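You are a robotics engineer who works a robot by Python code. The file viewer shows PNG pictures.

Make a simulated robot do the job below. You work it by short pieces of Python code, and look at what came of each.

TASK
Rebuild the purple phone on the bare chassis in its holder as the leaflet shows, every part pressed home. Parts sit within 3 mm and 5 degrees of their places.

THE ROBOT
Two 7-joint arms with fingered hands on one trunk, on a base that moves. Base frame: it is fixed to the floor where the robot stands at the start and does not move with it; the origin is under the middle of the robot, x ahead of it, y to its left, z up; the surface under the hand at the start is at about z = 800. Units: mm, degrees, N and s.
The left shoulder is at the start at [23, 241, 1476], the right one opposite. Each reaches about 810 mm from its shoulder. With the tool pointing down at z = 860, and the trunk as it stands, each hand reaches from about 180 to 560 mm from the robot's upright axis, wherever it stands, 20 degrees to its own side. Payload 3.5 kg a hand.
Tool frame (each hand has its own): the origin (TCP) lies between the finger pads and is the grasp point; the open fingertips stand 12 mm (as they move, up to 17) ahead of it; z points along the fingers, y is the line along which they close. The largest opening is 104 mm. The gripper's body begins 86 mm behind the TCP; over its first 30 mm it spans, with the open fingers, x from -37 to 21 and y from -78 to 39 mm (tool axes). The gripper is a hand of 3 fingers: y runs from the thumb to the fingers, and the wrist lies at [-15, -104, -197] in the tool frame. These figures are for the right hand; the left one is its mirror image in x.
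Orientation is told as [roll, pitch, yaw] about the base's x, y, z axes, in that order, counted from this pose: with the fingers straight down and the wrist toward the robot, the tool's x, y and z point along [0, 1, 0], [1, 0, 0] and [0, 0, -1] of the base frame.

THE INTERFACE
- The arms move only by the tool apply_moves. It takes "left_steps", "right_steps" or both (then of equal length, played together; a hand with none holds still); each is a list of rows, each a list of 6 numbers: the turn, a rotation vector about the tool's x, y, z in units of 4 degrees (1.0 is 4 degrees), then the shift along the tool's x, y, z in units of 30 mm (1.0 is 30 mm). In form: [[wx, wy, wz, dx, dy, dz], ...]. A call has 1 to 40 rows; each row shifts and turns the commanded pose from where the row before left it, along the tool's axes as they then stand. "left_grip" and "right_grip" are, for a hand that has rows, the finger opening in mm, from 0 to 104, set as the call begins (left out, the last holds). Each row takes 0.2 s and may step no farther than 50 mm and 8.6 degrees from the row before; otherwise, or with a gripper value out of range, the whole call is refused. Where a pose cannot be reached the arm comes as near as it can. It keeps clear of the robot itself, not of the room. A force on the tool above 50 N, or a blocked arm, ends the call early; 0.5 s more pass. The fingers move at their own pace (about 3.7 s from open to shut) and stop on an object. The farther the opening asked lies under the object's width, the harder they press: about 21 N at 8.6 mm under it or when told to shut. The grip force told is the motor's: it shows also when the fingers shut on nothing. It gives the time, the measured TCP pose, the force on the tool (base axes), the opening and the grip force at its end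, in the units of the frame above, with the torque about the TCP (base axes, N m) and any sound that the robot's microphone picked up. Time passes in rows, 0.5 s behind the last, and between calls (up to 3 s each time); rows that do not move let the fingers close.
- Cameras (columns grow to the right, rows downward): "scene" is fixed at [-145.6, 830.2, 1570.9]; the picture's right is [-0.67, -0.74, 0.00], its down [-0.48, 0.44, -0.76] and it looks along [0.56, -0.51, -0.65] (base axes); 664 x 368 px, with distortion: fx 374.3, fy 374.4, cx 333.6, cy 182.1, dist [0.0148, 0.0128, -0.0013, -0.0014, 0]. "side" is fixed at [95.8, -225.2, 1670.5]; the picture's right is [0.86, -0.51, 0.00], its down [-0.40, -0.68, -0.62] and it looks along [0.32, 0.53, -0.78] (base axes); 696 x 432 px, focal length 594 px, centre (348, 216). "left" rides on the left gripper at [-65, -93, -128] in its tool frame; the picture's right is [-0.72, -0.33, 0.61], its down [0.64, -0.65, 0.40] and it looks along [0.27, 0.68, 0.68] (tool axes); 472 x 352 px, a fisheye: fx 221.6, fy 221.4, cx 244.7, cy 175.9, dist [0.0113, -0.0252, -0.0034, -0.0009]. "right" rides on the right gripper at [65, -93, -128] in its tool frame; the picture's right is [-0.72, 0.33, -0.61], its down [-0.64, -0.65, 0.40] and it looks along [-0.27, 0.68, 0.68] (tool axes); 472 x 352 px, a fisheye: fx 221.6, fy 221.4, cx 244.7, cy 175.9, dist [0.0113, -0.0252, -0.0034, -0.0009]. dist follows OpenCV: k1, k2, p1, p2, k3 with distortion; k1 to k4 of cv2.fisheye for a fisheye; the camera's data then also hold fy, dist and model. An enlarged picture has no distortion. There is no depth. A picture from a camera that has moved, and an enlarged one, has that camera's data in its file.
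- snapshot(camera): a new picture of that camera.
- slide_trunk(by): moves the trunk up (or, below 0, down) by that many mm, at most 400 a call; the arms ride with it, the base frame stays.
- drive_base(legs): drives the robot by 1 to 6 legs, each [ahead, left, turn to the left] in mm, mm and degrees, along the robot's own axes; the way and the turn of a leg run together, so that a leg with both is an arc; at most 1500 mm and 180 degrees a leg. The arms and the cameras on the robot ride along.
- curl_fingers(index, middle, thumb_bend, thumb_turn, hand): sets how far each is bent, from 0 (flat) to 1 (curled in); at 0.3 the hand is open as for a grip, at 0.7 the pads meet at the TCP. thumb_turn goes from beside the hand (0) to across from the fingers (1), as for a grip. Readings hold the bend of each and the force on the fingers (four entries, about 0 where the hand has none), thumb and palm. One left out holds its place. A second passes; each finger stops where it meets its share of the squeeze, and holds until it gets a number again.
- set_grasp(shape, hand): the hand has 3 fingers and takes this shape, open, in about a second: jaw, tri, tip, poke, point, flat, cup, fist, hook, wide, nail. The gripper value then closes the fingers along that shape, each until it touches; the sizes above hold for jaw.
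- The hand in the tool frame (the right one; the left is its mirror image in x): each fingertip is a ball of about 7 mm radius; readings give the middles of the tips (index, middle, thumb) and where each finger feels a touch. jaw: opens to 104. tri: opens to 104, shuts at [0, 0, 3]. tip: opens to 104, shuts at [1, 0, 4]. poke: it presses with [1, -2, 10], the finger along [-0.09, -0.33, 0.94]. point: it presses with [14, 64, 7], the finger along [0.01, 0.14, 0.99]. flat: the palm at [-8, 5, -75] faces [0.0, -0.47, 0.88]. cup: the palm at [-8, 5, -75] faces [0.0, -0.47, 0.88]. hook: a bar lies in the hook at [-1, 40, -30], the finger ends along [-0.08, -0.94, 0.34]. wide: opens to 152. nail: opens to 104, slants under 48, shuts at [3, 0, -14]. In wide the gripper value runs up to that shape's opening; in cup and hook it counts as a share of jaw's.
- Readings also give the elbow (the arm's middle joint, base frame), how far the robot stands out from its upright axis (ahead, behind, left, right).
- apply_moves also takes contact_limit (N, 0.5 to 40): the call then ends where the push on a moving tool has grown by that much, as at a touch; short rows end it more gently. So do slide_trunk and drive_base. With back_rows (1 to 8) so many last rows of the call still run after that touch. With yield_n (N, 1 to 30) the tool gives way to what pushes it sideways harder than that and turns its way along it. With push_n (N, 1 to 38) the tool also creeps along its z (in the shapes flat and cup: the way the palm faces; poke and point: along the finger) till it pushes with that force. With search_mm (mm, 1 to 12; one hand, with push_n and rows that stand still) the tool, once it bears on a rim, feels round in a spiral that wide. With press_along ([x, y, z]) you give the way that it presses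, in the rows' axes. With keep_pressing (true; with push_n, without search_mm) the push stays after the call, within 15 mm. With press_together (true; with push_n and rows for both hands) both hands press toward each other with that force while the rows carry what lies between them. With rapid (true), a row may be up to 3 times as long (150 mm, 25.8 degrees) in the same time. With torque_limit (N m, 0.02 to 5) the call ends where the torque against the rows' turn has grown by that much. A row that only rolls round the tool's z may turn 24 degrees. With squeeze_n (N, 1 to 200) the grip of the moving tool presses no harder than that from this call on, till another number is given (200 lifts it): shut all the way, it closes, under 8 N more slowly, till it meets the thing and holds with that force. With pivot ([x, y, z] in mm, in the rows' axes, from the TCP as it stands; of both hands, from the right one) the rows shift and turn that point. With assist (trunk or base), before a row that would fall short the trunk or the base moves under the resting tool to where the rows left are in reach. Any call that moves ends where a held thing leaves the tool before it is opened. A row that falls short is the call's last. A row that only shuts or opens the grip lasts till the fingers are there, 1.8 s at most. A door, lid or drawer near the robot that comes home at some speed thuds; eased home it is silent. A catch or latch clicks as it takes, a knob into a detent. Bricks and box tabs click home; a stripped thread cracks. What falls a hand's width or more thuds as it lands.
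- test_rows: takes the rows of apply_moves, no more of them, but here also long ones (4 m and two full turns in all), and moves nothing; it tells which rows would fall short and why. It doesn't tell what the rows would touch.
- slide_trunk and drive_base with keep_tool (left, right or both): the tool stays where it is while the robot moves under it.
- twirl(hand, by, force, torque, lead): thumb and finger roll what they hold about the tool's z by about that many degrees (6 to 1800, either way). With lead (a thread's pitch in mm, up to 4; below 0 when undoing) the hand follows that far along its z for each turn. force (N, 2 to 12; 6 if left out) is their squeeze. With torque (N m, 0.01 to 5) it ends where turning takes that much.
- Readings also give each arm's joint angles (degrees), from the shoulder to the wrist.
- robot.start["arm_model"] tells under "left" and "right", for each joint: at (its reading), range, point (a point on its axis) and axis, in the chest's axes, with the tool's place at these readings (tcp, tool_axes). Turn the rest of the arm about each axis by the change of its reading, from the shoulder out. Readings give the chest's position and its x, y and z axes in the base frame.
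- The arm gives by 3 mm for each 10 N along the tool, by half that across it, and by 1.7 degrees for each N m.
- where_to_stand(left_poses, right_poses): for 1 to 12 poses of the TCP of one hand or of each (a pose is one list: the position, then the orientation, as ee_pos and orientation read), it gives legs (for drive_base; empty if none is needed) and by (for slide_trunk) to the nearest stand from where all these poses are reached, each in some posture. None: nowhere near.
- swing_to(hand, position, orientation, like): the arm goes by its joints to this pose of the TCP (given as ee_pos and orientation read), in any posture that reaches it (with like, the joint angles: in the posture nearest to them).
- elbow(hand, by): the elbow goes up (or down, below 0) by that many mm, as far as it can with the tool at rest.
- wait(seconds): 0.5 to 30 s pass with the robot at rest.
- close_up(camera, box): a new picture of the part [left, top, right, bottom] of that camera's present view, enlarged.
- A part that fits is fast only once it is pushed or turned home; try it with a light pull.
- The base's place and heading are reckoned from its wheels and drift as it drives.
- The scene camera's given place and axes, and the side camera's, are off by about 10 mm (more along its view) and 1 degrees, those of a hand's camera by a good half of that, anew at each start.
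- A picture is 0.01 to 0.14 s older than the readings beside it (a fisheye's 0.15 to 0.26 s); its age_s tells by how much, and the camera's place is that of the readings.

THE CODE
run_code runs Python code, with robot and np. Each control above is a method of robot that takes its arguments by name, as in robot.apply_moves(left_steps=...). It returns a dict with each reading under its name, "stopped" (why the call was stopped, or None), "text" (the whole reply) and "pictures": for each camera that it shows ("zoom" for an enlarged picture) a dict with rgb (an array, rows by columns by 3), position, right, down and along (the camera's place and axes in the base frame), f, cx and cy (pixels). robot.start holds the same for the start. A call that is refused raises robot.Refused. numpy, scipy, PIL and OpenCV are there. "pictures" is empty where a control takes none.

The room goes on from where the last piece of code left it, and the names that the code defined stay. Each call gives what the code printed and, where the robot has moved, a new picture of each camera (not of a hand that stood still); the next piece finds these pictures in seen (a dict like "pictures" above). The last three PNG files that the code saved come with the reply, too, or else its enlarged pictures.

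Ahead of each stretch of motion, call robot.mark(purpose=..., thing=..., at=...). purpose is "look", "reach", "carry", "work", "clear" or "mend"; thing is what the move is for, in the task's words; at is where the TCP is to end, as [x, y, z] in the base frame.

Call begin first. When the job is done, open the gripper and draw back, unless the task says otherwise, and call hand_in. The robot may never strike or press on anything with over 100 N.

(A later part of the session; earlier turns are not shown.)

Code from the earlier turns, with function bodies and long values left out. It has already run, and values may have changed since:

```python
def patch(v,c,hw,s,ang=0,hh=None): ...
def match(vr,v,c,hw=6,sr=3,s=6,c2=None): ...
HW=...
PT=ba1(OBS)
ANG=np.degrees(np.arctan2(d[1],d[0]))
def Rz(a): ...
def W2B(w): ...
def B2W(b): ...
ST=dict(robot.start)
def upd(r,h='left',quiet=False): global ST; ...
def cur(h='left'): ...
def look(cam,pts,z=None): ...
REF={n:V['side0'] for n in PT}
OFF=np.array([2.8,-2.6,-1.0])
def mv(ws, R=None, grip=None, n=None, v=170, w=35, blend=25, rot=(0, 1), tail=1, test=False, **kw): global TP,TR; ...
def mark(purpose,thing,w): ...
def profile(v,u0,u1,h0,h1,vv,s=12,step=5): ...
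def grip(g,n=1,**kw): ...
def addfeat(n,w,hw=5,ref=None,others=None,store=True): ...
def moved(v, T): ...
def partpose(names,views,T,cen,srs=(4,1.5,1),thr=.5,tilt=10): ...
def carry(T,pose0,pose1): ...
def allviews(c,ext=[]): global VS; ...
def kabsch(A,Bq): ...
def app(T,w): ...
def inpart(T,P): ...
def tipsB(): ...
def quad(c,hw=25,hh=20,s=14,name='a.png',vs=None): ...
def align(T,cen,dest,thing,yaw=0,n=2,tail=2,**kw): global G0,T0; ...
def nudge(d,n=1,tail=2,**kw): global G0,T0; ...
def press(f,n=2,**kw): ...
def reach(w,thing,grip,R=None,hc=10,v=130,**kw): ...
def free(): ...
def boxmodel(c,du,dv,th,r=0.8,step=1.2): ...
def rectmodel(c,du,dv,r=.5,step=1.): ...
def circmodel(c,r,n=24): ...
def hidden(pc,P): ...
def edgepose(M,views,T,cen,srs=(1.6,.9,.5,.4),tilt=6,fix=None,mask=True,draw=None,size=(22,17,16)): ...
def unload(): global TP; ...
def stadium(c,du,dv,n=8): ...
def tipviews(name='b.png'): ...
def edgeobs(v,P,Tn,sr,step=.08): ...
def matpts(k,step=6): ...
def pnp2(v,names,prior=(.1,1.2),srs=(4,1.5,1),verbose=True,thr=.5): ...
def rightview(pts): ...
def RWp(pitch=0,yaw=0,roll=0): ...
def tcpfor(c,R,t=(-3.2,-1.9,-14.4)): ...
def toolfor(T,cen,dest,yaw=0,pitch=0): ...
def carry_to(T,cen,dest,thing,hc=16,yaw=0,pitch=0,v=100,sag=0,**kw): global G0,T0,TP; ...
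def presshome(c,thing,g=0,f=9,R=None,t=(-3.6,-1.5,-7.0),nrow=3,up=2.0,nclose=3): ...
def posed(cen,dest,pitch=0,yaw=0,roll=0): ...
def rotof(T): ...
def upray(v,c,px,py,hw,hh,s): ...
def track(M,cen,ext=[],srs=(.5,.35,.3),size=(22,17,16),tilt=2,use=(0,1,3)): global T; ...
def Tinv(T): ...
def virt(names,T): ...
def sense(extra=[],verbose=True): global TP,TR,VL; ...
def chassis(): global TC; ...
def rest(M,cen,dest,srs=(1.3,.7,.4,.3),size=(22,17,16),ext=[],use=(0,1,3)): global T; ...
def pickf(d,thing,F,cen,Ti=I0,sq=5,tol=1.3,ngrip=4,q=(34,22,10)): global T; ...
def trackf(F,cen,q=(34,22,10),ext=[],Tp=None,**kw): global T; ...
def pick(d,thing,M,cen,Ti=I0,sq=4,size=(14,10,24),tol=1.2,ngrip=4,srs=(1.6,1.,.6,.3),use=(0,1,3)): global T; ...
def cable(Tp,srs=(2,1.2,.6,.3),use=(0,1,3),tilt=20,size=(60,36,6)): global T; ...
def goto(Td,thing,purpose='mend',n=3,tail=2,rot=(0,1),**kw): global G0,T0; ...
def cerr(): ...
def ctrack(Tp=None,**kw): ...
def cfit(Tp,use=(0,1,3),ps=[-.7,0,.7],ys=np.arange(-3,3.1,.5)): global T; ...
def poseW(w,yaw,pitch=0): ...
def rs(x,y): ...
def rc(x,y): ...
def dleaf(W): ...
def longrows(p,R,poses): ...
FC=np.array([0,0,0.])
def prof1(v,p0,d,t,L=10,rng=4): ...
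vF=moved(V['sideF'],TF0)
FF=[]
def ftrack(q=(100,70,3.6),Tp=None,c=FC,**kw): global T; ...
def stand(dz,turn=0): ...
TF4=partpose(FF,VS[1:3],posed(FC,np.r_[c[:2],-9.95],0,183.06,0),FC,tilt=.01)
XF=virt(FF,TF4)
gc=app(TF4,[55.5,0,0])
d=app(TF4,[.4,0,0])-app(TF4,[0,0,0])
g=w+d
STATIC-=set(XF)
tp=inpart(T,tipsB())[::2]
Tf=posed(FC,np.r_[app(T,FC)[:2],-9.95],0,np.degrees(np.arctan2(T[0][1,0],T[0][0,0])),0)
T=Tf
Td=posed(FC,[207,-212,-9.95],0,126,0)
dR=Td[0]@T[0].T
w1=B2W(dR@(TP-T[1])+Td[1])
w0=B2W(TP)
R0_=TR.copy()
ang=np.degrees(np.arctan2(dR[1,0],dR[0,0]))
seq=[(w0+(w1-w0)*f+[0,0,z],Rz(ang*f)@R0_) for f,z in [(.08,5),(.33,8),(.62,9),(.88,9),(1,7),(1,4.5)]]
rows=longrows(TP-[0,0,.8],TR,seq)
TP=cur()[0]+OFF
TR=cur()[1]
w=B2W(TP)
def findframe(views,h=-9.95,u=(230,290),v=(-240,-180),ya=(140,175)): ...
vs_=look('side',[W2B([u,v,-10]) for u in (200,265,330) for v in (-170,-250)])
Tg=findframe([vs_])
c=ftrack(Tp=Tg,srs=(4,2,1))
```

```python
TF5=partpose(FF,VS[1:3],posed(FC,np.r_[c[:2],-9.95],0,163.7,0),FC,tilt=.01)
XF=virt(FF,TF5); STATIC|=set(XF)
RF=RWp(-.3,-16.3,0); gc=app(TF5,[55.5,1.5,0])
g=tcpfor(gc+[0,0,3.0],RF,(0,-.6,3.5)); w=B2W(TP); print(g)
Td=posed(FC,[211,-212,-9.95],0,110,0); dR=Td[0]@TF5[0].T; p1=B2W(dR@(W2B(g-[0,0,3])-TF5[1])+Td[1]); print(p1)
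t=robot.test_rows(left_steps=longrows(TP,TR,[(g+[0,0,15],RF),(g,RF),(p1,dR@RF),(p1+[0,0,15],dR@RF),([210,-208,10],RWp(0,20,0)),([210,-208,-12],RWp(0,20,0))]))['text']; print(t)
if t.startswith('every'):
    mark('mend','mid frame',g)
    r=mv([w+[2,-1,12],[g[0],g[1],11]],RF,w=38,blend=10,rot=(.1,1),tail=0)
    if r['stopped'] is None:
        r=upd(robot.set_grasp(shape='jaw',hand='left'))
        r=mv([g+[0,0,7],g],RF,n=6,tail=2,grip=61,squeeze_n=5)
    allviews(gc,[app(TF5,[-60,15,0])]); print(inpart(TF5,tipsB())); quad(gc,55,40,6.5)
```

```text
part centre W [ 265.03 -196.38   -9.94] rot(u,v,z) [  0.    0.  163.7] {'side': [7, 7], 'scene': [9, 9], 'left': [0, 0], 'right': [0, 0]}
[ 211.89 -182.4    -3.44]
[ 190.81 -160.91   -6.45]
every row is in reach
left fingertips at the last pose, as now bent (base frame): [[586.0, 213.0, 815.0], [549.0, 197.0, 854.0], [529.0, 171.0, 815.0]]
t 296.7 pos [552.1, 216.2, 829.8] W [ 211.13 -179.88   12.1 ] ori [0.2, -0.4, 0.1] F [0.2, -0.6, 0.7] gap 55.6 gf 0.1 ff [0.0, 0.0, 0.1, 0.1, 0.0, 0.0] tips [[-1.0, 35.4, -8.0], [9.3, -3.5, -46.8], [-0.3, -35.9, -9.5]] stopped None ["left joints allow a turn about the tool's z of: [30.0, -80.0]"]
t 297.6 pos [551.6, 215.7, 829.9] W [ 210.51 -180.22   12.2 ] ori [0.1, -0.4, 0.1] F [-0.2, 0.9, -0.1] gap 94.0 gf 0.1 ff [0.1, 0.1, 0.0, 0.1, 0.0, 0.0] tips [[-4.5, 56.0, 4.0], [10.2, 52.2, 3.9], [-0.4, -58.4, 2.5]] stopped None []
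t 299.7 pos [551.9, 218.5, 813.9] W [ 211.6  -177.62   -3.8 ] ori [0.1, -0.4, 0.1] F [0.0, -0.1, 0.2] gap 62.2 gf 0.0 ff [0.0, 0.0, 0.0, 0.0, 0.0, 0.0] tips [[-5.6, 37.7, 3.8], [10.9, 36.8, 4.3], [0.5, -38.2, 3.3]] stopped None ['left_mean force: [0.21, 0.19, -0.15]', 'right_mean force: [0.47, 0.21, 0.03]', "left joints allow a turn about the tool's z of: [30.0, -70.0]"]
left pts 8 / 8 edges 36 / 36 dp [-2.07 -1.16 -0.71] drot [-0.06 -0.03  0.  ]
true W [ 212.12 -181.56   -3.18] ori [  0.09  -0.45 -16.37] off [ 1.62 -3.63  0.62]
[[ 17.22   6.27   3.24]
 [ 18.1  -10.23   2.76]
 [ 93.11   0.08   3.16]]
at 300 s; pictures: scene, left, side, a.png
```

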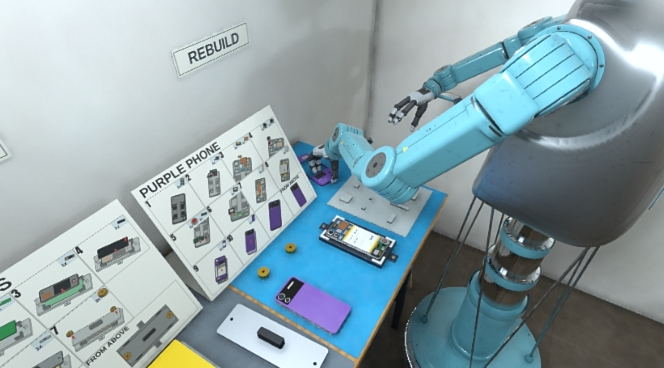

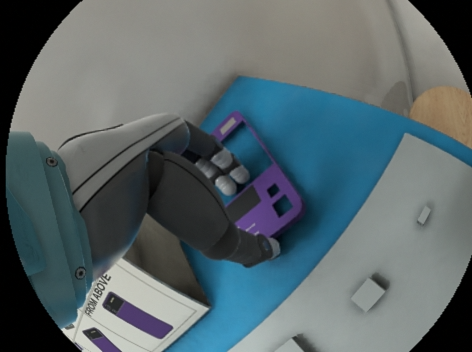

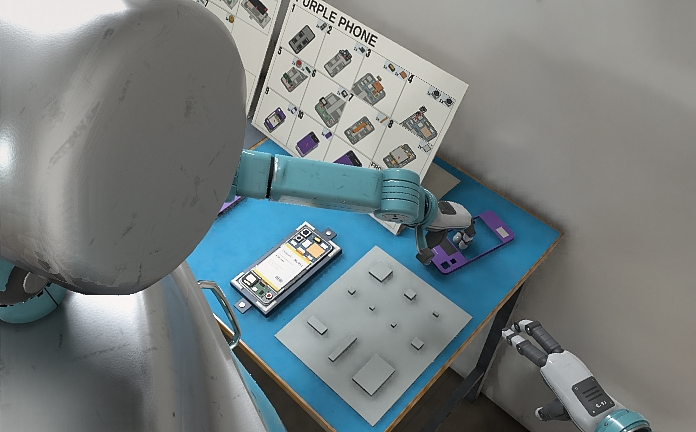

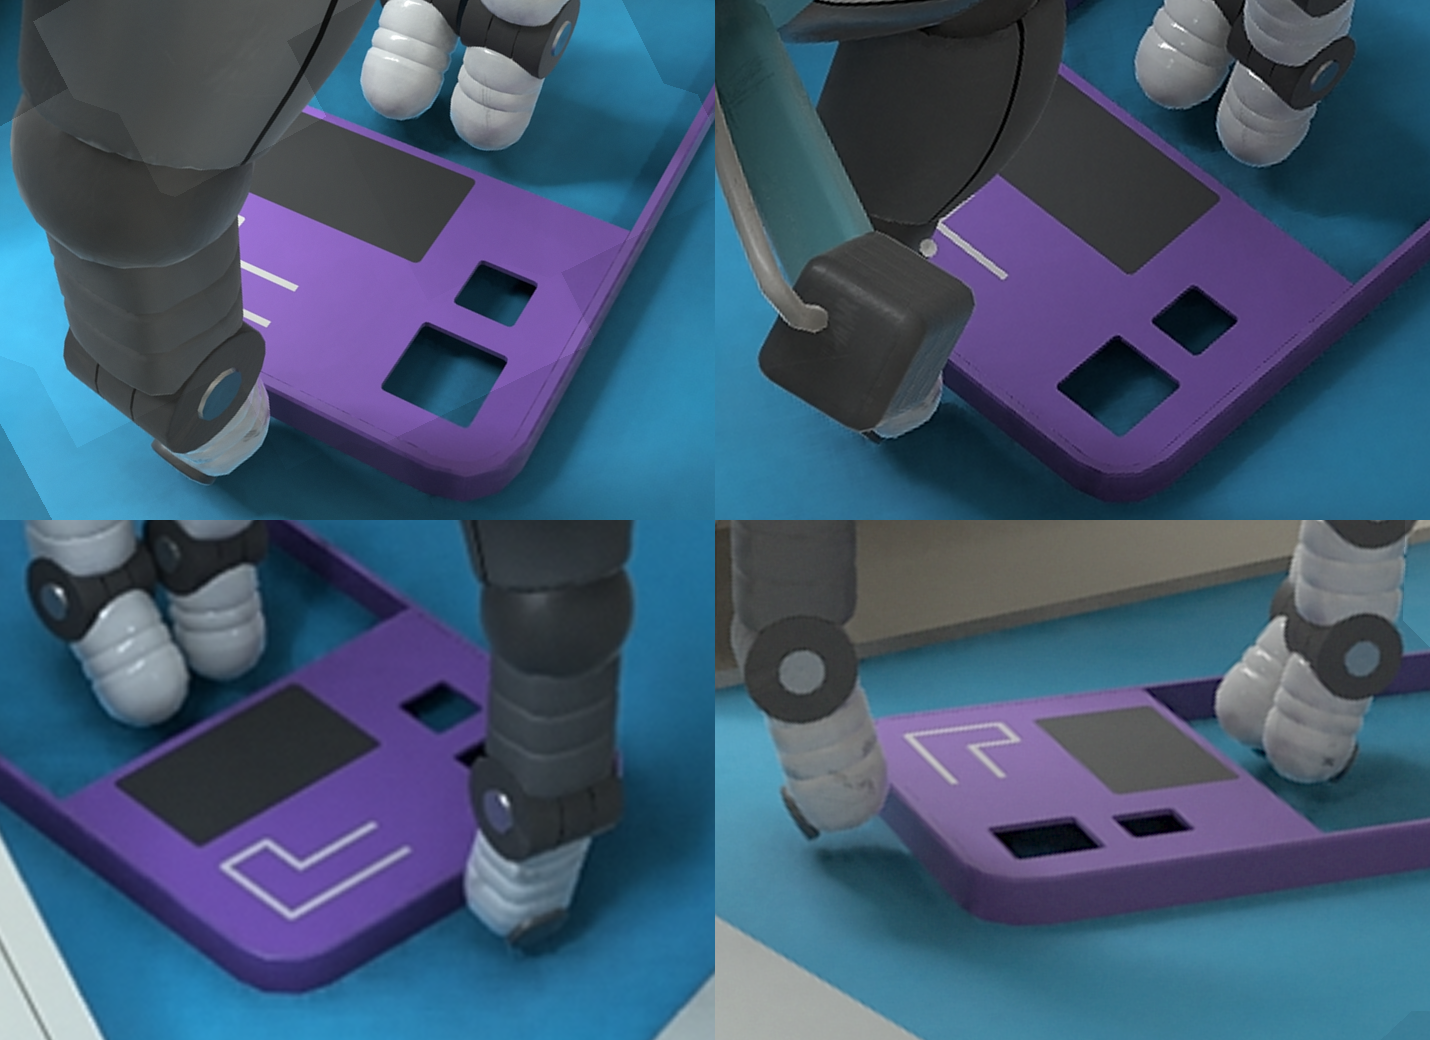

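```python
w=B2W(TP); mark('mend','mid frame',w-[0,0,2.7])
STATIC-=set(XF)
r=mv([w-[0,0,2.9]],n=1,tail=0)
r=grip(0,5,squeeze_n=4,push_n=2)
allviews(gc,[app(TF5,[-60,15,0])]); T=partpose(FF,VS,TF5,FC); tp=inpart(T,tipsB()); print(tp)
def flat(T,h=-9.95): return posed(FC,np.r_[app(T,FC)[:2],h],0,np.degrees(np.arctan2(T[0][1,0],T[0][0,0])),0)
if tp[:,2].max()<2.2 and ST['left_finger forces'][4]>2:
    T=flat(T); G0=(TP.copy(),TR.copy()); T0=T; dR=Td[0]@T[0].T; w1=B2W(dR@(TP-T[1])+Td[1])
    mark('carry','mid frame',w1)
    r=mv([w1],dR@TR,n=14,tail=1,push_n=2)
    c=ftrack(srs=(8,3,1.5,1)); print(inpart(T,tipsB()))
```

```text
t 300.3 pos [552.9, 218.1, 813.2] W [ 212.44 -178.29   -4.5 ] ori [0.1, -0.4, 0.1] F [0.4, -0.8, 0.2] gap 62.6 gf 0.0 ff [0.0, 0.0, 0.0, 0.1, 0.1, 0.0] tips [[-5.6, 37.7, 3.8], [10.9, 36.8, 4.3], [0.5, -38.2, 3.3]] stopped None ["left joints allow a turn about the tool's z of: [30.0, -70.0]"]
t 302.8 pos [552.8, 217.9, 812.8] W [ 212.29 -178.45   -4.9 ] ori [0.1, -0.5, 0.1] F [-0.6, -0.1, 2.1] gap 48.9 gf 3.7 ff [2.5, 1.3, 0.1, 0.1, 4.1, 0.0] tips [[-5.4, 30.3, 4.3], [10.8, 30.0, 3.0], [0.2, -35.3, 3.3]] stopped None ['left_mean force: [-0.56, 0.44, 2.3]', 'left_touch: [[-6.3, 26.2, 5.6], [10.9, 25.4, 4.9], [-0.3, -30.1, 4.4]]', 'right_mean force: [0.18, -0.08, 0.2]', "left joints allow a turn about the tool's z of: [30.0, -70.0]"]
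left pts 1 / 1 edges 35 / 35 dp [-1.97 -0.62 -0.21] drot [-0.03  0.02  0.04]
true W [ 212.26 -181.65   -6.61] ori [  0.16  -0.44 -16.34] off [ 0.88 -3.07 -1.71]
part centre W [ 263.25 -196.05  -10.28] rot(u,v,z) [ -0.2    0.01 163.9 ] {'side': [3, 7], 'scene': [13, 13], 'left': [6, 7], 'right': [8, 11]}
[[ 22.67   5.82  -0.38]
 [ 22.92 -10.38   0.9 ]
 [ 88.26  -0.05   0.11]]
t 306.1 pos [527.9, 230.9, 811.5] W [ 192.15 -158.87   -6.2 ] ori [0.0, -0.6, -53.8] F [-0.8, 0.6, 1.7] gap 49.2 gf 3.7 ff [2.5, 1.5, 0.0, 0.1, 4.3, 0.0] tips [[-5.4, 30.3, 4.3], [10.8, 29.9, 3.3], [0.2, -35.3, 3.3]] stopped None ['left_touch: [[-6.3, 24.5, 4.9], [10.9, 23.5, 4.4], [-0.1, -30.2, 4.4]]', "left joints allow a turn about the tool's z of: [20.0, -10.0]"]
left pts 2 / 2 edges 48 / 48 dp [-0.2   0.81  0.37] drot [-0.01  0.02  0.11]
true W [ 192.3  -161.86   -6.52] ori [ -0.07  -0.66 -70.07] off [ 1.   -2.82 -0.32]
pred [ 210.84 -211.51   -9.66]
part centre W [ 211.43 -211.    -10.16] rot(u,v,z) [ -0.23   0.04 110.79] {'side': [12, 12], 'scene': [8, 8], 'left': [6, 7], 'right': [11, 11]}
tips in part [[22.47  6.31 -0.26]
 [87.98 -0.28 -0.  ]]
ends [ 182.33 -134.34  -10.21] [ 240.54 -287.66  -10.1 ]
[[22.47  6.31 -0.26]
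 [22.64 -9.9   0.65]
 [87.98 -0.28 -0.  ]]
at 306 s; pictures: scene, left, side, a.png
```

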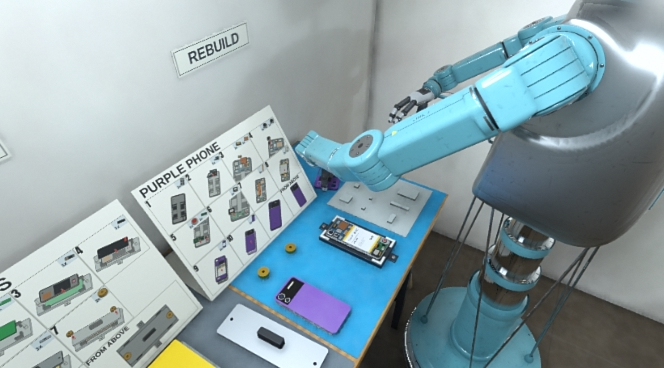

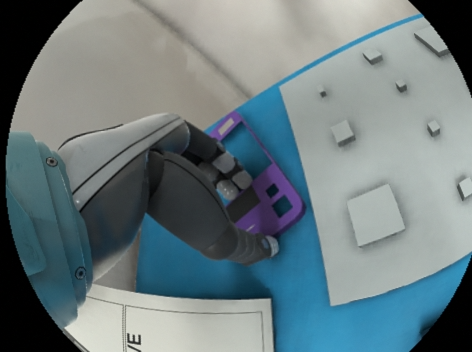

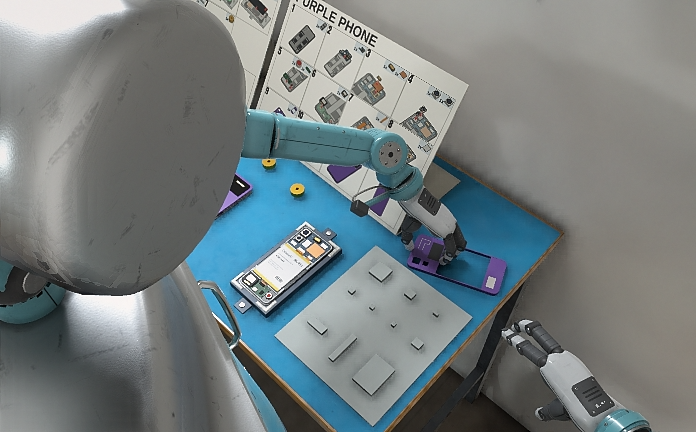

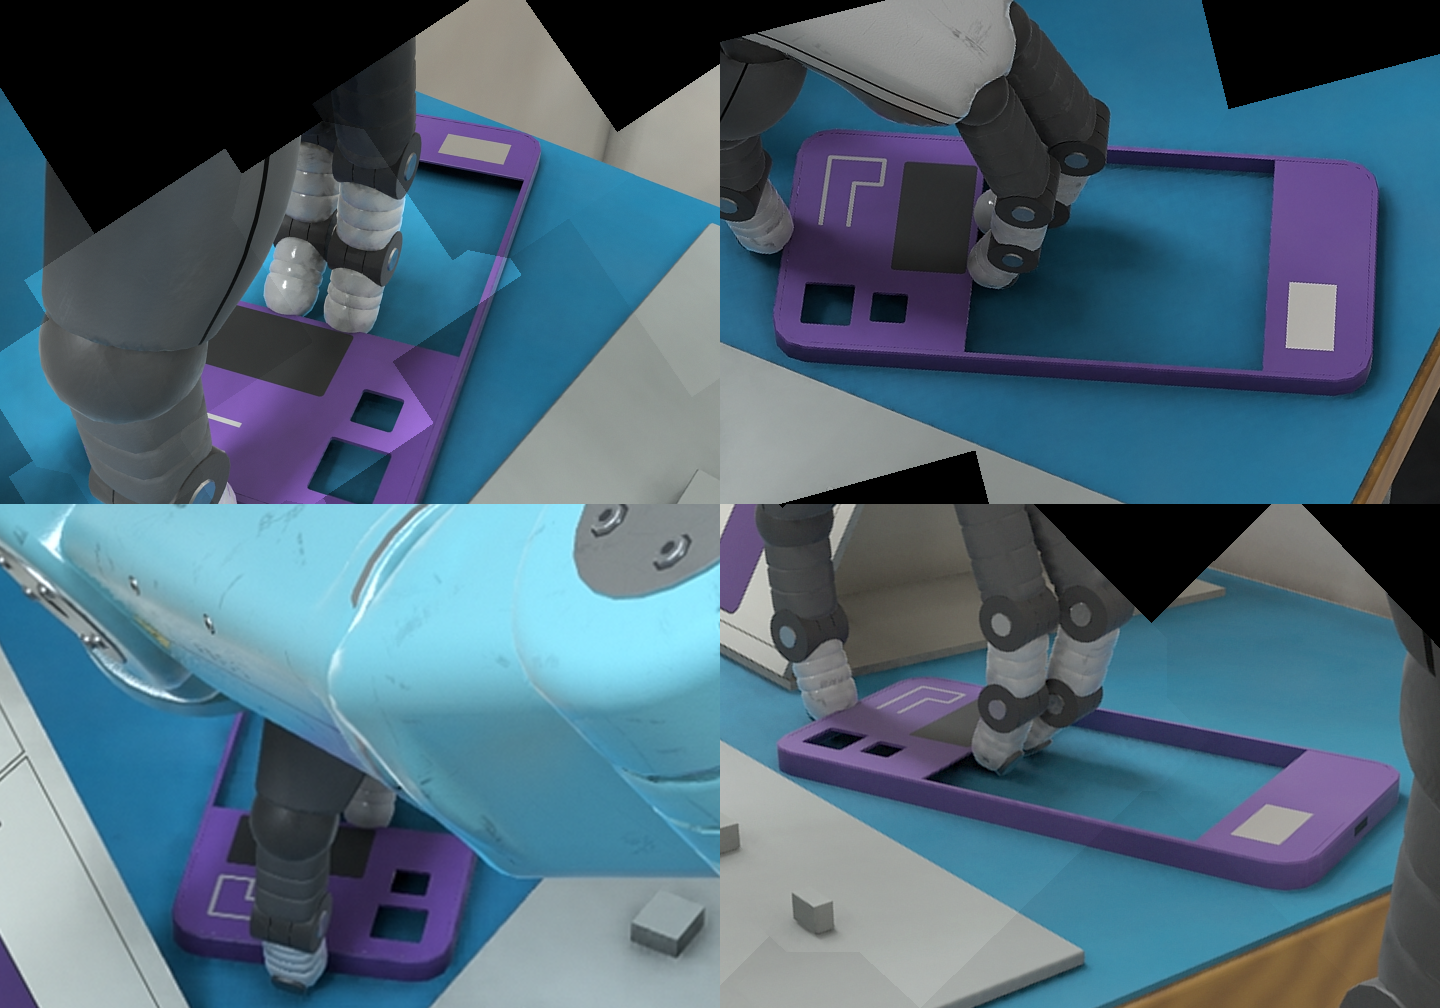

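```python
TF6=flat(partpose(FF,VS[1:3],flat(T),FC,tilt=.01))
RX=RWp(-.5,20.8,0); gc=app(TF6,[1.0,-1.5,0]); g=tcpfor(gc+[0,0,4],RX,(0,-.3,3.5)); w=B2W(TP); print(g)
mark('clear','mid frame',w+[0,0,17])
r=mv([w+[0,0,1]],n=2,tail=0,grip=59)
mark('reach','mid frame',g)
r=mv([w+[0,0,19]],n=3,tail=0)
if r['stopped'] is None:
    r=mv([[g[0],g[1],12],g],RX,w=39,blend=8,rot=(0,.75),tail=2,grip=83)
XF=virt(FF,TF6); STATIC|=set(XF)
allviews(gc,[app(TF6,x) for x in ([-65,17,0],[55,0,0])]); T=partpose(FF,VS[1:3],TF6,FC,tilt=.01); print(inpart(T,tipsB())); quad(gc,66,50,5.5)
```

```text
part centre W [ 211.29 -210.95   -9.88] rot(u,v,z) [  0.     0.   110.79] {'side': [12, 12], 'scene': [8, 8], 'left': [0, 0], 'right': [0, 0]}
[ 212.59 -209.39   -2.45]
t 307.6 pos [527.0, 230.4, 813.0] W [ 191.14 -159.1    -4.7 ] ori [0.0, -0.7, -53.8] F [1.1, 0.7, -0.8] gap 58.4 gf 0.1 ff [0.0, 0.0, 0.1, 0.0, 0.0, 0.1] tips [[-6.2, 36.0, 4.7], [11.1, 36.0, 4.6], [0.3, -37.8, 2.9]] stopped None ["left joints allow a turn about the tool's z of: [20.0, -10.0]"]
t 308.6 pos [526.7, 229.4, 830.1] W [ 190.57 -159.97   12.4 ] ori [0.0, -0.7, -53.8] F [-0.5, -0.8, 0.2] gap 58.5 gf 0.1 ff [0.1, 0.0, 0.1, 0.0, 0.0, 0.1] tips [[-6.2, 36.0, 4.7], [10.7, 36.0, 3.3], [0.3, -37.8, 2.9]] stopped None ["left joints allow a turn about the tool's z of: [30.0, -10.0]"]
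t 313.2 pos [560.0, 189.6, 816.3] W [ 211.09 -207.63   -1.4 ] ori [0.4, -0.7, 37.2] F [0.9, -0.7, 0.2] gap 82.2 gf 0.1 ff [0.0, 0.0, 0.0, 0.0, 0.0, 0.0] tips [[-6.0, 49.5, 4.3], [11.5, 49.4, 4.2], [0.0, -49.9, 3.4]] stopped None ['left_mean force: [-0.68, 0.27, 0.14]', 'right_mean force: [0.22, 0.3, -0.45]', "left joints allow a turn about the tool's z of: [70.0, -30.0]"]
left pts 5 / 6 edges 42 / 43 dp [-1.91 -1.6   0.39] drot [-0.07  0.02 -0.03]
true W [ 212.6  -209.14   -1.89] ori [ 0.23 -0.71 20.79] off [ 1.87 -1.01 -0.49]
part centre W [ 211.21 -211.02   -9.93] rot(u,v,z) [ -0.    -0.   110.78] {'side': [4, 4], 'scene': [12, 12], 'left': [0, 0], 'right': [0, 0]}
[[ -4.71 -51.52   4.33]
 [ 12.79 -51.41   4.5 ]
 [  1.27  47.89   4.02]]
at 313 s; pictures: scene, left, side, a.png
```

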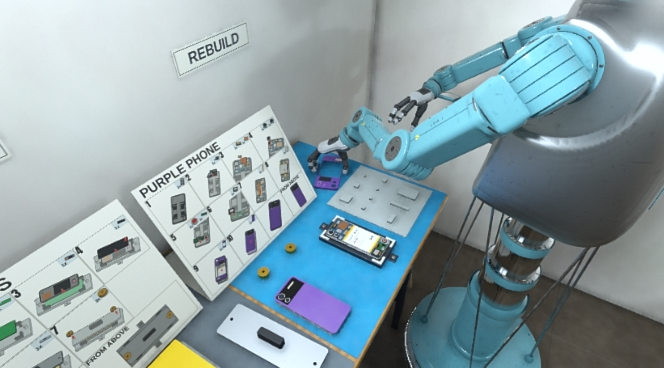

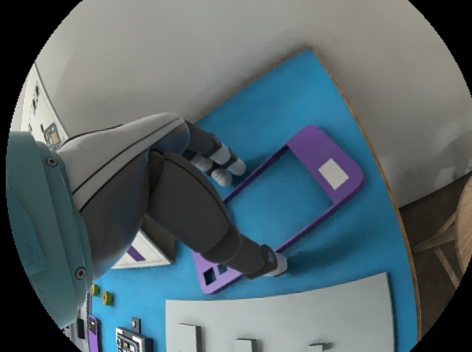

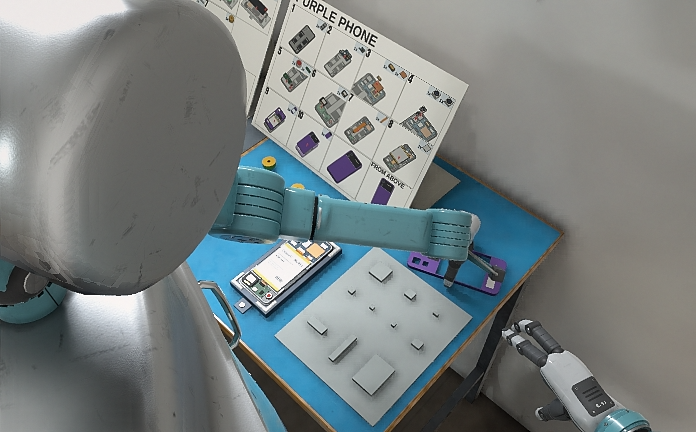

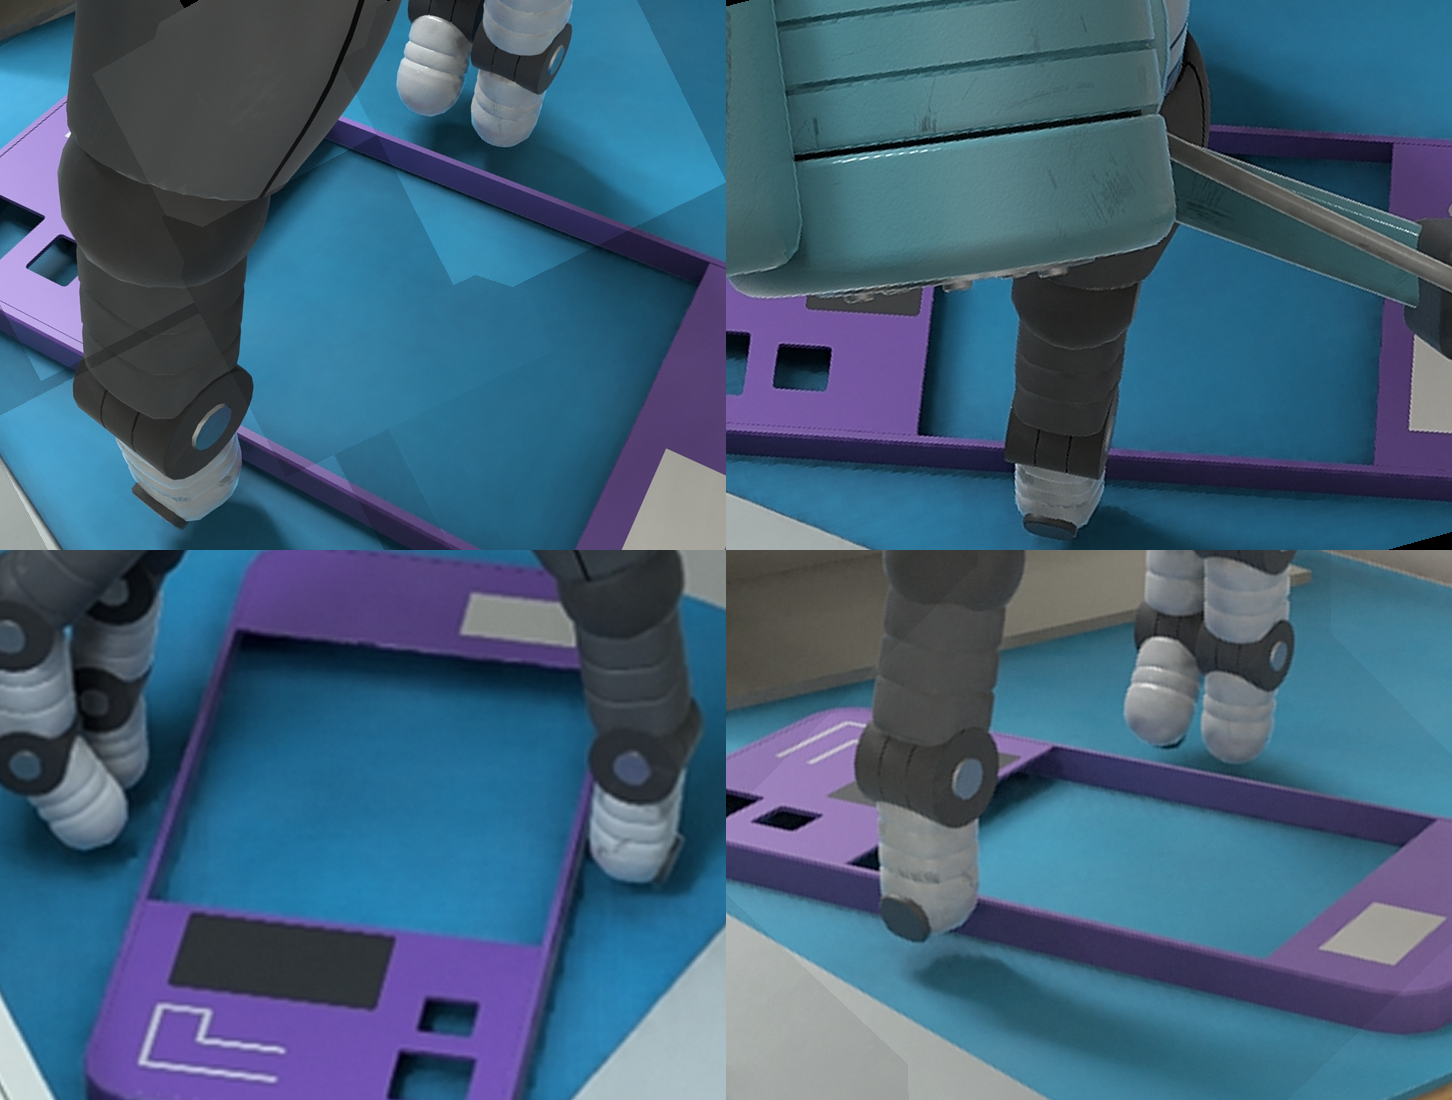

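```python
w=B2W(TP); d=app(TF6,[0,1.4,0])-app(TF6,[0,0,0]); g=w+d-[0,0,3.4]
mark('reach','mid frame',g-[0,0,2])
r=mv([w+d-[0,0,1],g],n=3,blend=2,tail=0,grip=76)
r=press(15,4)
allviews(gc,[app(TF6,x) for x in ([-65,17,0],[55,0,0])]); T=partpose(FF,VS[1:3],TF6,FC,tilt=.01); print(inpart(T,tipsB())); quad(gc,66,50,5.5)
```

```text
t 314.3 pos [560.1, 190.5, 812.5] W [ 211.44 -206.8    -5.2 ] ori [0.4, -0.7, 37.2] F [0.5, -0.8, 0.7] gap 76.4 gf 0.1 ff [0.0, 0.1, 0.0, 0.0, 0.1, 0.0] tips [[-5.6, 44.9, 3.9], [11.1, 46.3, 3.5], [0.4, -46.0, 3.6]] stopped None ["left joints allow a turn about the tool's z of: [70.0, -30.0]"]
t 315.6 pos [561.9, 190.0, 810.2] W [ 213.03 -207.79   -7.5 ] ori [0.2, -0.5, 37.1] F [-1.4, 2.3, 15.9] gap 76.2 gf 3.8 ff [0.3, 4.1, 0.1, 0.0, 11.4, 0.0] tips [[-6.2, 43.6, 3.9], [11.0, 45.1, 2.8], [1.5, -47.5, 3.2]] stopped None ['left_mean force: [-0.6, 1.74, 12.39]', 'left_touch: [[-9.9, 48.5, 10.6], [7.4, 44.6, 12.0], [-2.0, -52.9, 10.5]]', 'right_mean force: [-0.1, -0.13, 0.13]', "left joints allow a turn about the tool's z of: [70.0, -20.0]"]
left pts 6 / 6 edges 43 / 43 dp [-2.14 -1.96 -1.16] drot [0.03 0.1  0.12]
true W [ 214.19 -210.39   -7.75] ori [ 0.29 -0.55 20.8 ] off [ 1.86 -2.15 -0.24]
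part centre W [ 212.68 -210.91   -9.93] rot(u,v,z) [ -0.    -0.   110.78] {'side': [1, 3], 'scene': [9, 12], 'left': [0, 0], 'right': [0, 0]}
[[ -6.21 -45.23  -1.33]
 [ 10.98 -46.72  -0.13]
 [  1.46  45.87  -1.46]]
at 316 s; pictures: scene, left, side, a.png
```

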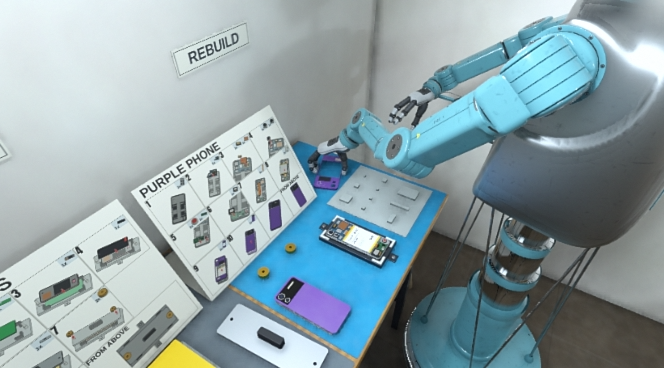

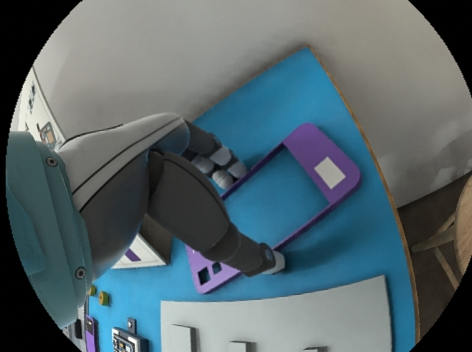

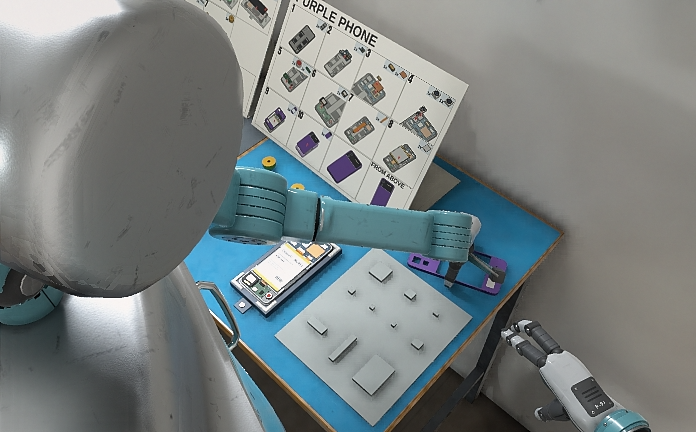

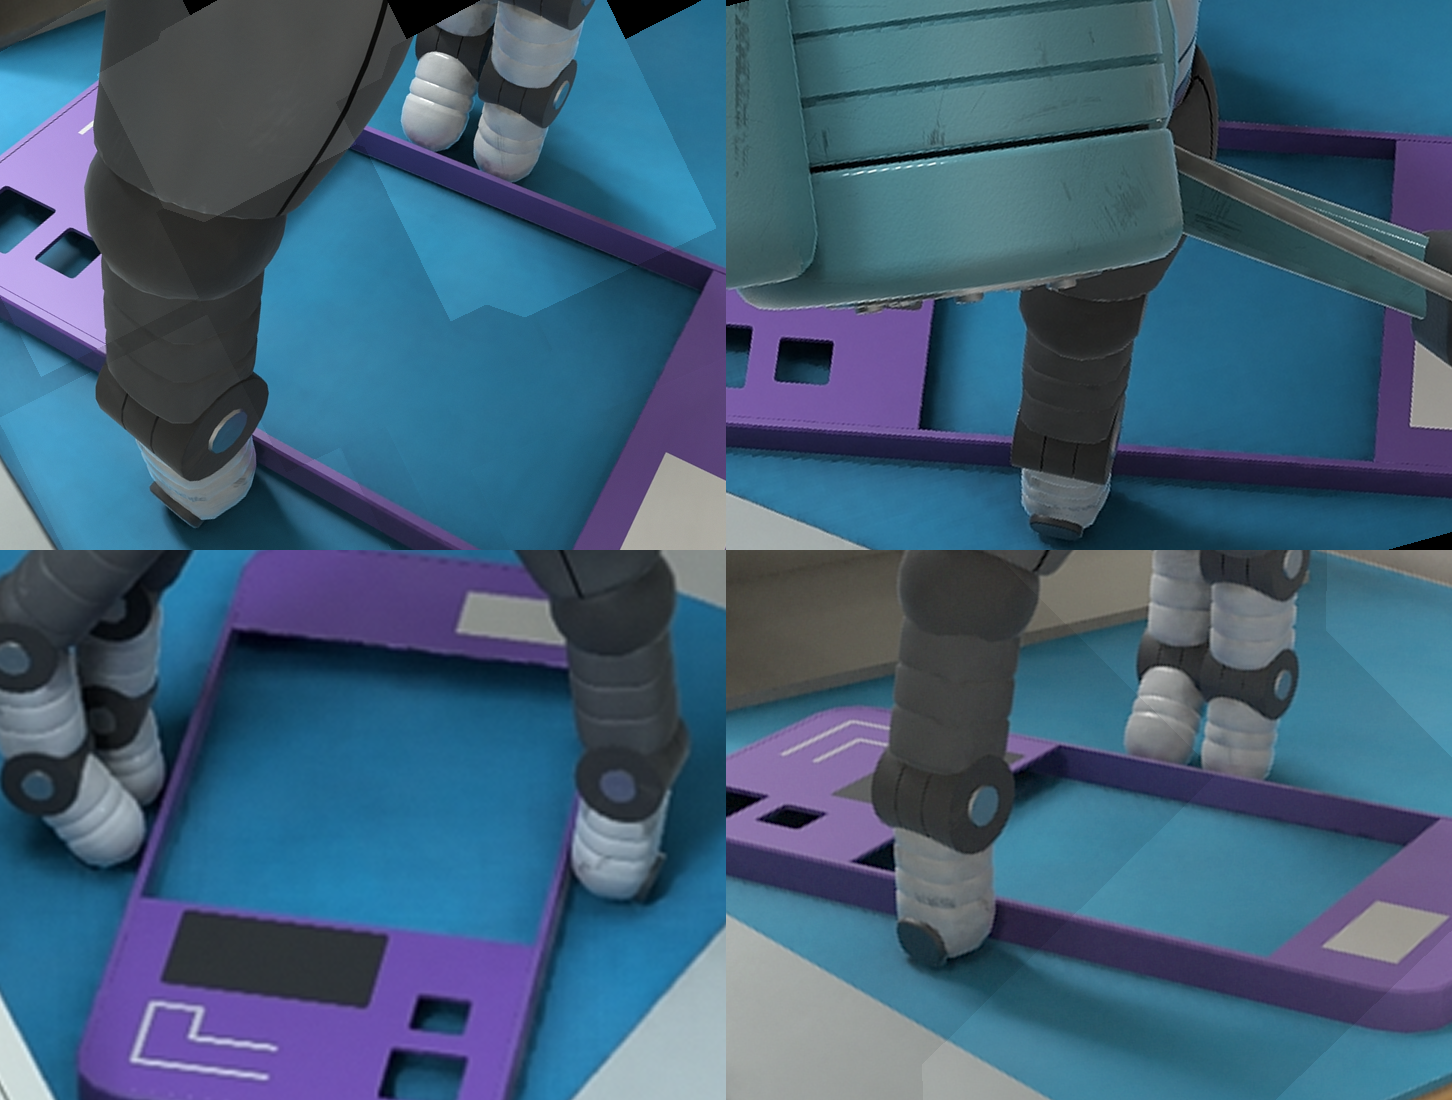

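```python
STATIC-=set(XF)
mark('reach','mid frame',B2W(TP))
r=grip(0,5,squeeze_n=10,push_n=15)
allviews(gc,[app(TF6,x) for x in ([-65,17,0],[55,0,0])]); T=partpose(FF,VS[1:3],flat(T),FC,tilt=.01); tp=inpart(T,tipsB()); print(tp)
if ST['left_finger forces'][0]>2 and tp[::2,2].max()<-.3:
    mark('carry','mid frame',B2W(TP)+[0,0,9])
    r=nudge([0,0,13],n=6,tail=2)
    c=ftrack(srs=(8,3,1.5,1)); print(inpart(T,tipsB()))
```

```text
t 316.7 pos [562.9, 189.3, 811.5] W [ 213.78 -208.75   -6.2 ] ori [-0.1, -0.5, 37.1] F [-2.7, 0.4, 15.3] gap 69.7 gf 10.0 ff [6.0, 4.2, 0.0, 0.0, 13.7, 0.0] tips [[-6.5, 41.4, 4.3], [11.0, 41.6, 3.5], [1.6, -46.3, 2.2]] stopped None ['left_mean force: [-2.17, 0.85, 15.18]', 'left_touch: [[-6.6, 38.6, 6.8], [10.3, 41.5, 9.8], [0.4, -48.8, 8.3]]', 'right_mean force: [0.0, -0.01, 0.13]', "left joints allow a turn about the tool's z of: [70.0, -20.0]"]
left pts 2 / 2 edges 44 / 44 dp [-2.48 -1.99 -1.24] drot [-0.04 -0.01  0.04]
true W [ 213.68 -211.78   -7.66] ori [-0.09 -0.48 20.72] off [ 0.77 -2.93 -1.46]
part centre W [ 212.02 -211.74   -9.74] rot(u,v,z) [ -0.    -0.   110.77] {'side': [0, 1], 'scene': [7, 9], 'left': [0, 0], 'right': [0, 0]}
[[ -7.18 -42.97  -1.87]
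 [ 10.32 -43.19  -1.09]
 [  1.01  44.73  -0.51]]
t 318.4 pos [560.1, 188.2, 816.4] W [ 210.79 -209.     -1.3 ] ori [0.3, -0.6, 37.2] F [0.5, -0.8, -0.7] gap 68.1 gf 10.0 ff [6.4, 3.2, 0.0, 0.1, 9.3, 0.0] tips [[-6.5, 41.4, 4.3], [10.7, 40.7, 4.0], [-0.4, -44.8, 3.2]] stopped None ['left_mean force: [0.38, 0.0, -0.32]', 'left_touch: [[-5.9, 35.5, 5.5], [10.8, 36.2, 4.7], [-0.2, -40.0, 3.7]]', 'right_mean force: [0.18, 0.12, -0.05]', "left joints allow a turn about the tool's z of: [70.0, -30.0]"]
left pts 2 / 2 edges 43 / 43 dp [-0.92 -2.27  0.23] drot [-0.01  0.03 -0.02]
true W [ 211.48 -210.47   -1.72] ori [ 0.16 -0.54 20.83] off [ 1.08 -1.21 -0.41]
pred [ 209.81 -210.43   -3.79]
part centre W [ 209.65 -211.68   -4.78] rot(u,v,z) [ -0.26   1.14 111.08] {'side': [3, 3], 'scene': [11, 12], 'left': [0, 4], 'right': [9, 9]}
tips in part [[ -6.19 -43.54  -1.18]
 [  0.28  42.63  -0.36]]
ends [ 180.16 -135.18   -6.41] [ 239.14 -288.17   -3.15]
[[ -6.19 -43.54  -1.18]
 [ 11.   -42.92  -0.5 ]
 [  0.28  42.63  -0.36]]
at 318 s; pictures: scene, left, side, a.png
```

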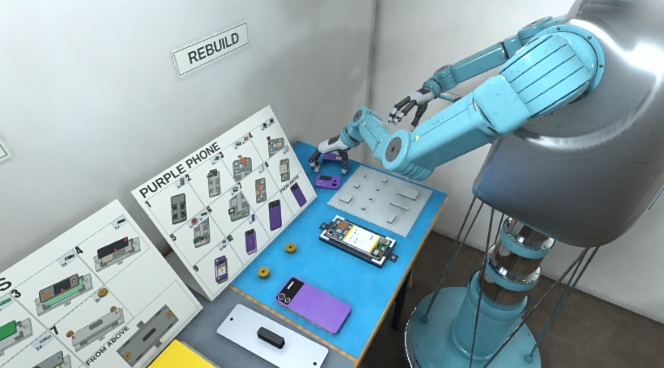

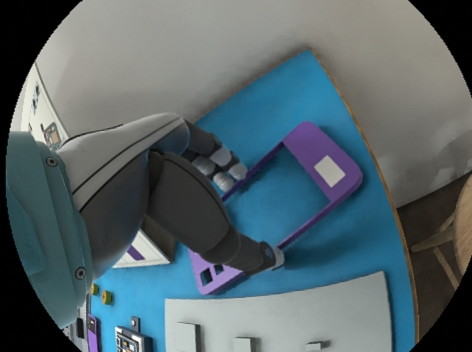

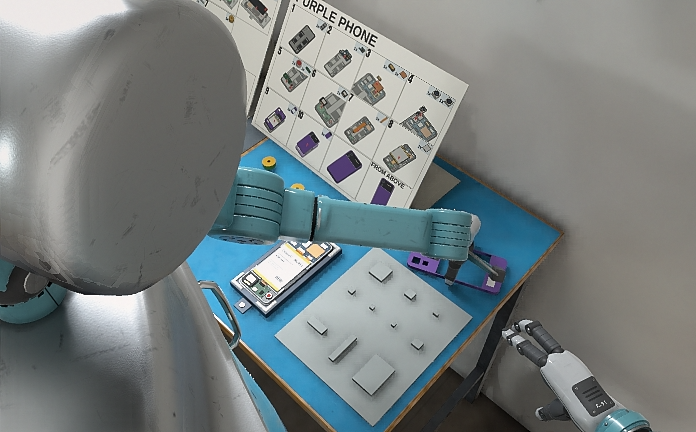

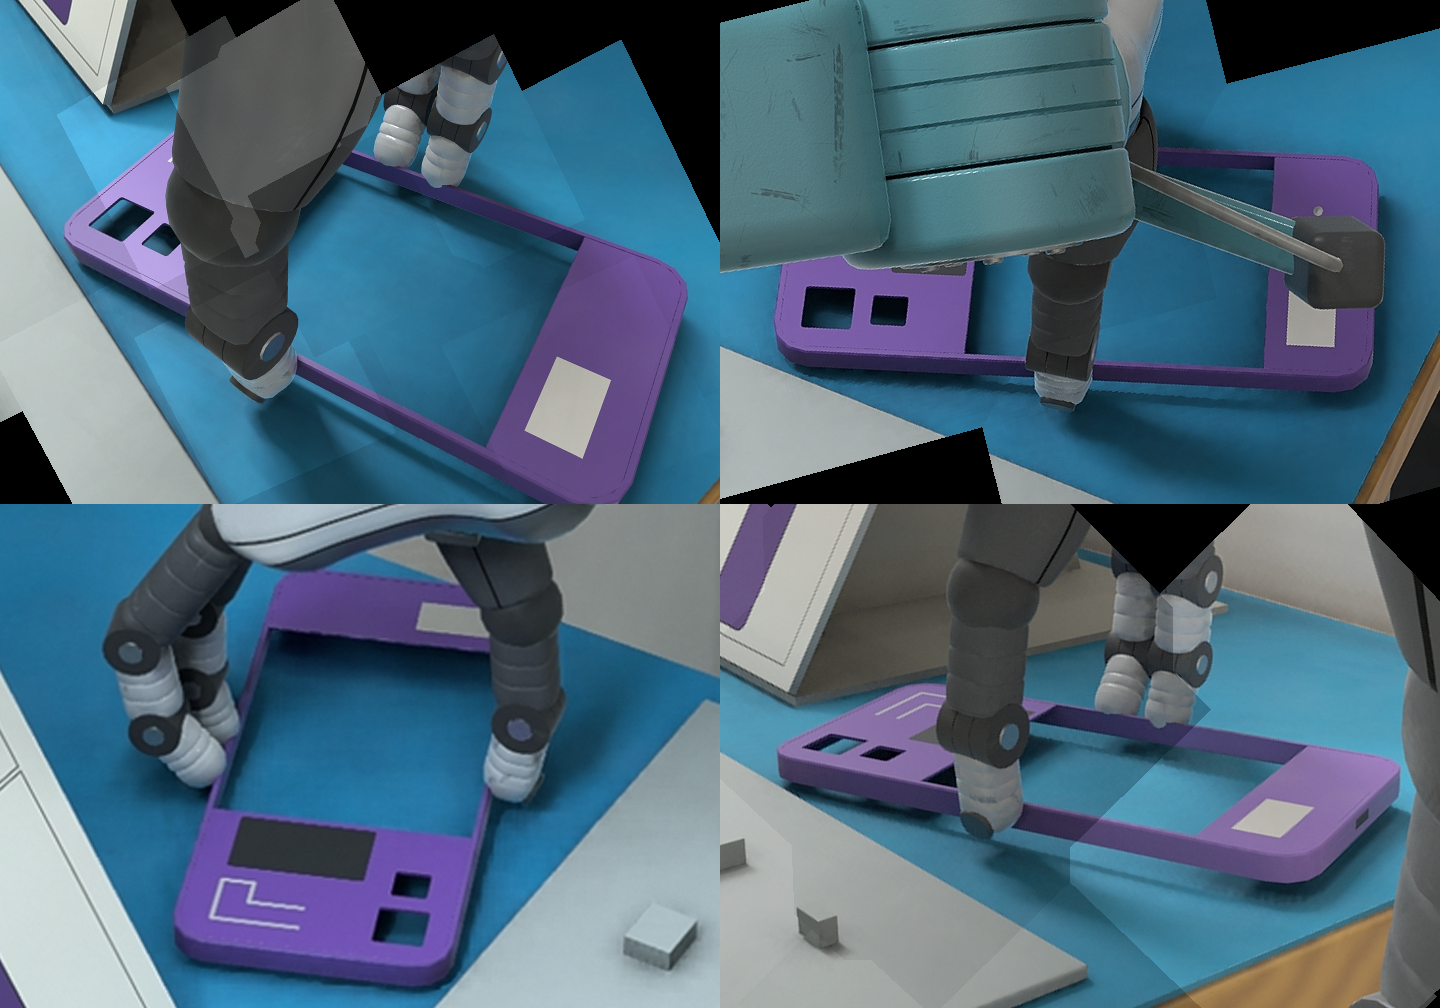

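```python
FL=[]
for i,(u,vv,hw) in enumerate([(67.5,23,9),(50.5,23,7),(-52.3,35,4),(-52.3,-35,4),(29,35,4),(29,-35,4)]):
    n='FH%d'%i; PT[n]=W2B([u,vv,0]); HW[n]=hw; REF[n]=vF; FL.append(n)
def creep(v0,T_,names):
    P=[T_[0]@PT[n]+T_[1] for n in names]
    dP=carry(T_,v0.tp,(TP,TR)); v1=look('left',[dP[0]@PT[n]+dP[1] for n in names]); v1.fix=v0.pose()
    for n,p in zip(names,P):
        q,m=match(v0,v1,p,HW[n],4,10)
        if q is not None and m>.7:
            pc=v0.pose()[0]; d=p-pc; hd=np.hypot(*d[:2]); print(n,B2W(PT[n]).round(),'shift',(q-p)[:2].round(2),'as dz',round(float((q-p)[:2]@d[:2]/hd*(-d[2])/hd),2),round(m,2))
V0=VS[0]; V0.tp=(TP.copy(),TR.copy()); TV0=T
upd(robot.wait(seconds=.5)); creep(V0,TV0,FL+['F9','F10','F11','F12'])
```

```text
t 318.9 pos [560.2, 188.1, 816.4] W [ 210.85 -209.13   -1.3 ] ori [0.3, -0.6, 37.2] F [-0.2, -0.9, 0.0] gap 68.1 gf 10.4 ff [6.4, 3.4, 0.1, 0.0, 9.4, 0.0] tips [[-7.4, 41.0, 3.7], [10.7, 40.7, 4.0], [1.7, -44.8, 3.2]] stopped None ['left_mean force: [0.01, 0.18, -0.32]', 'left_touch: [[-7.1, 35.9, 4.5], [11.4, 35.8, 4.5], [0.2, -40.0, 4.8]]', 'right_mean force: [0.12, 0.31, 0.1]']
FH0 [68. 23.  0.] shift [0.17 0.6 ] as dz 0.52 0.96
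FH1 [50. 23.  0.] shift [-0.07  0.44] as dz 0.44 0.92
FH2 [-52.  35.   0.] shift [-0.68  0.01] as dz -0.98 0.92
FH3 [-52. -35.   0.] shift [-0.36 -0.37] as dz -0.49 0.95
FH4 [29. 35.  0.] shift [-0.2  0.7] as dz 0.86 0.98
FH5 [ 29. -35.   0.] shift [-0.08  0.18] as dz 0.12 0.9
F9 [-59.  27.   0.] shift [-0.66 -0.04] as dz -0.99 0.98
F10 [-59.   6.   0.] shift [-0.58 -0.15] as dz -0.77 0.98
F11 [-72.  28.   0.] shift [-0.69 -0.05] as dz -1.13 0.98
F12 [-72.   6.   0.] shift [-0.64 -0.19] as dz -0.9 0.99
at 319 s; pictures: scene, side, 5135_zoom.png, 5136_zoom.png, 5137_zoom.png
```

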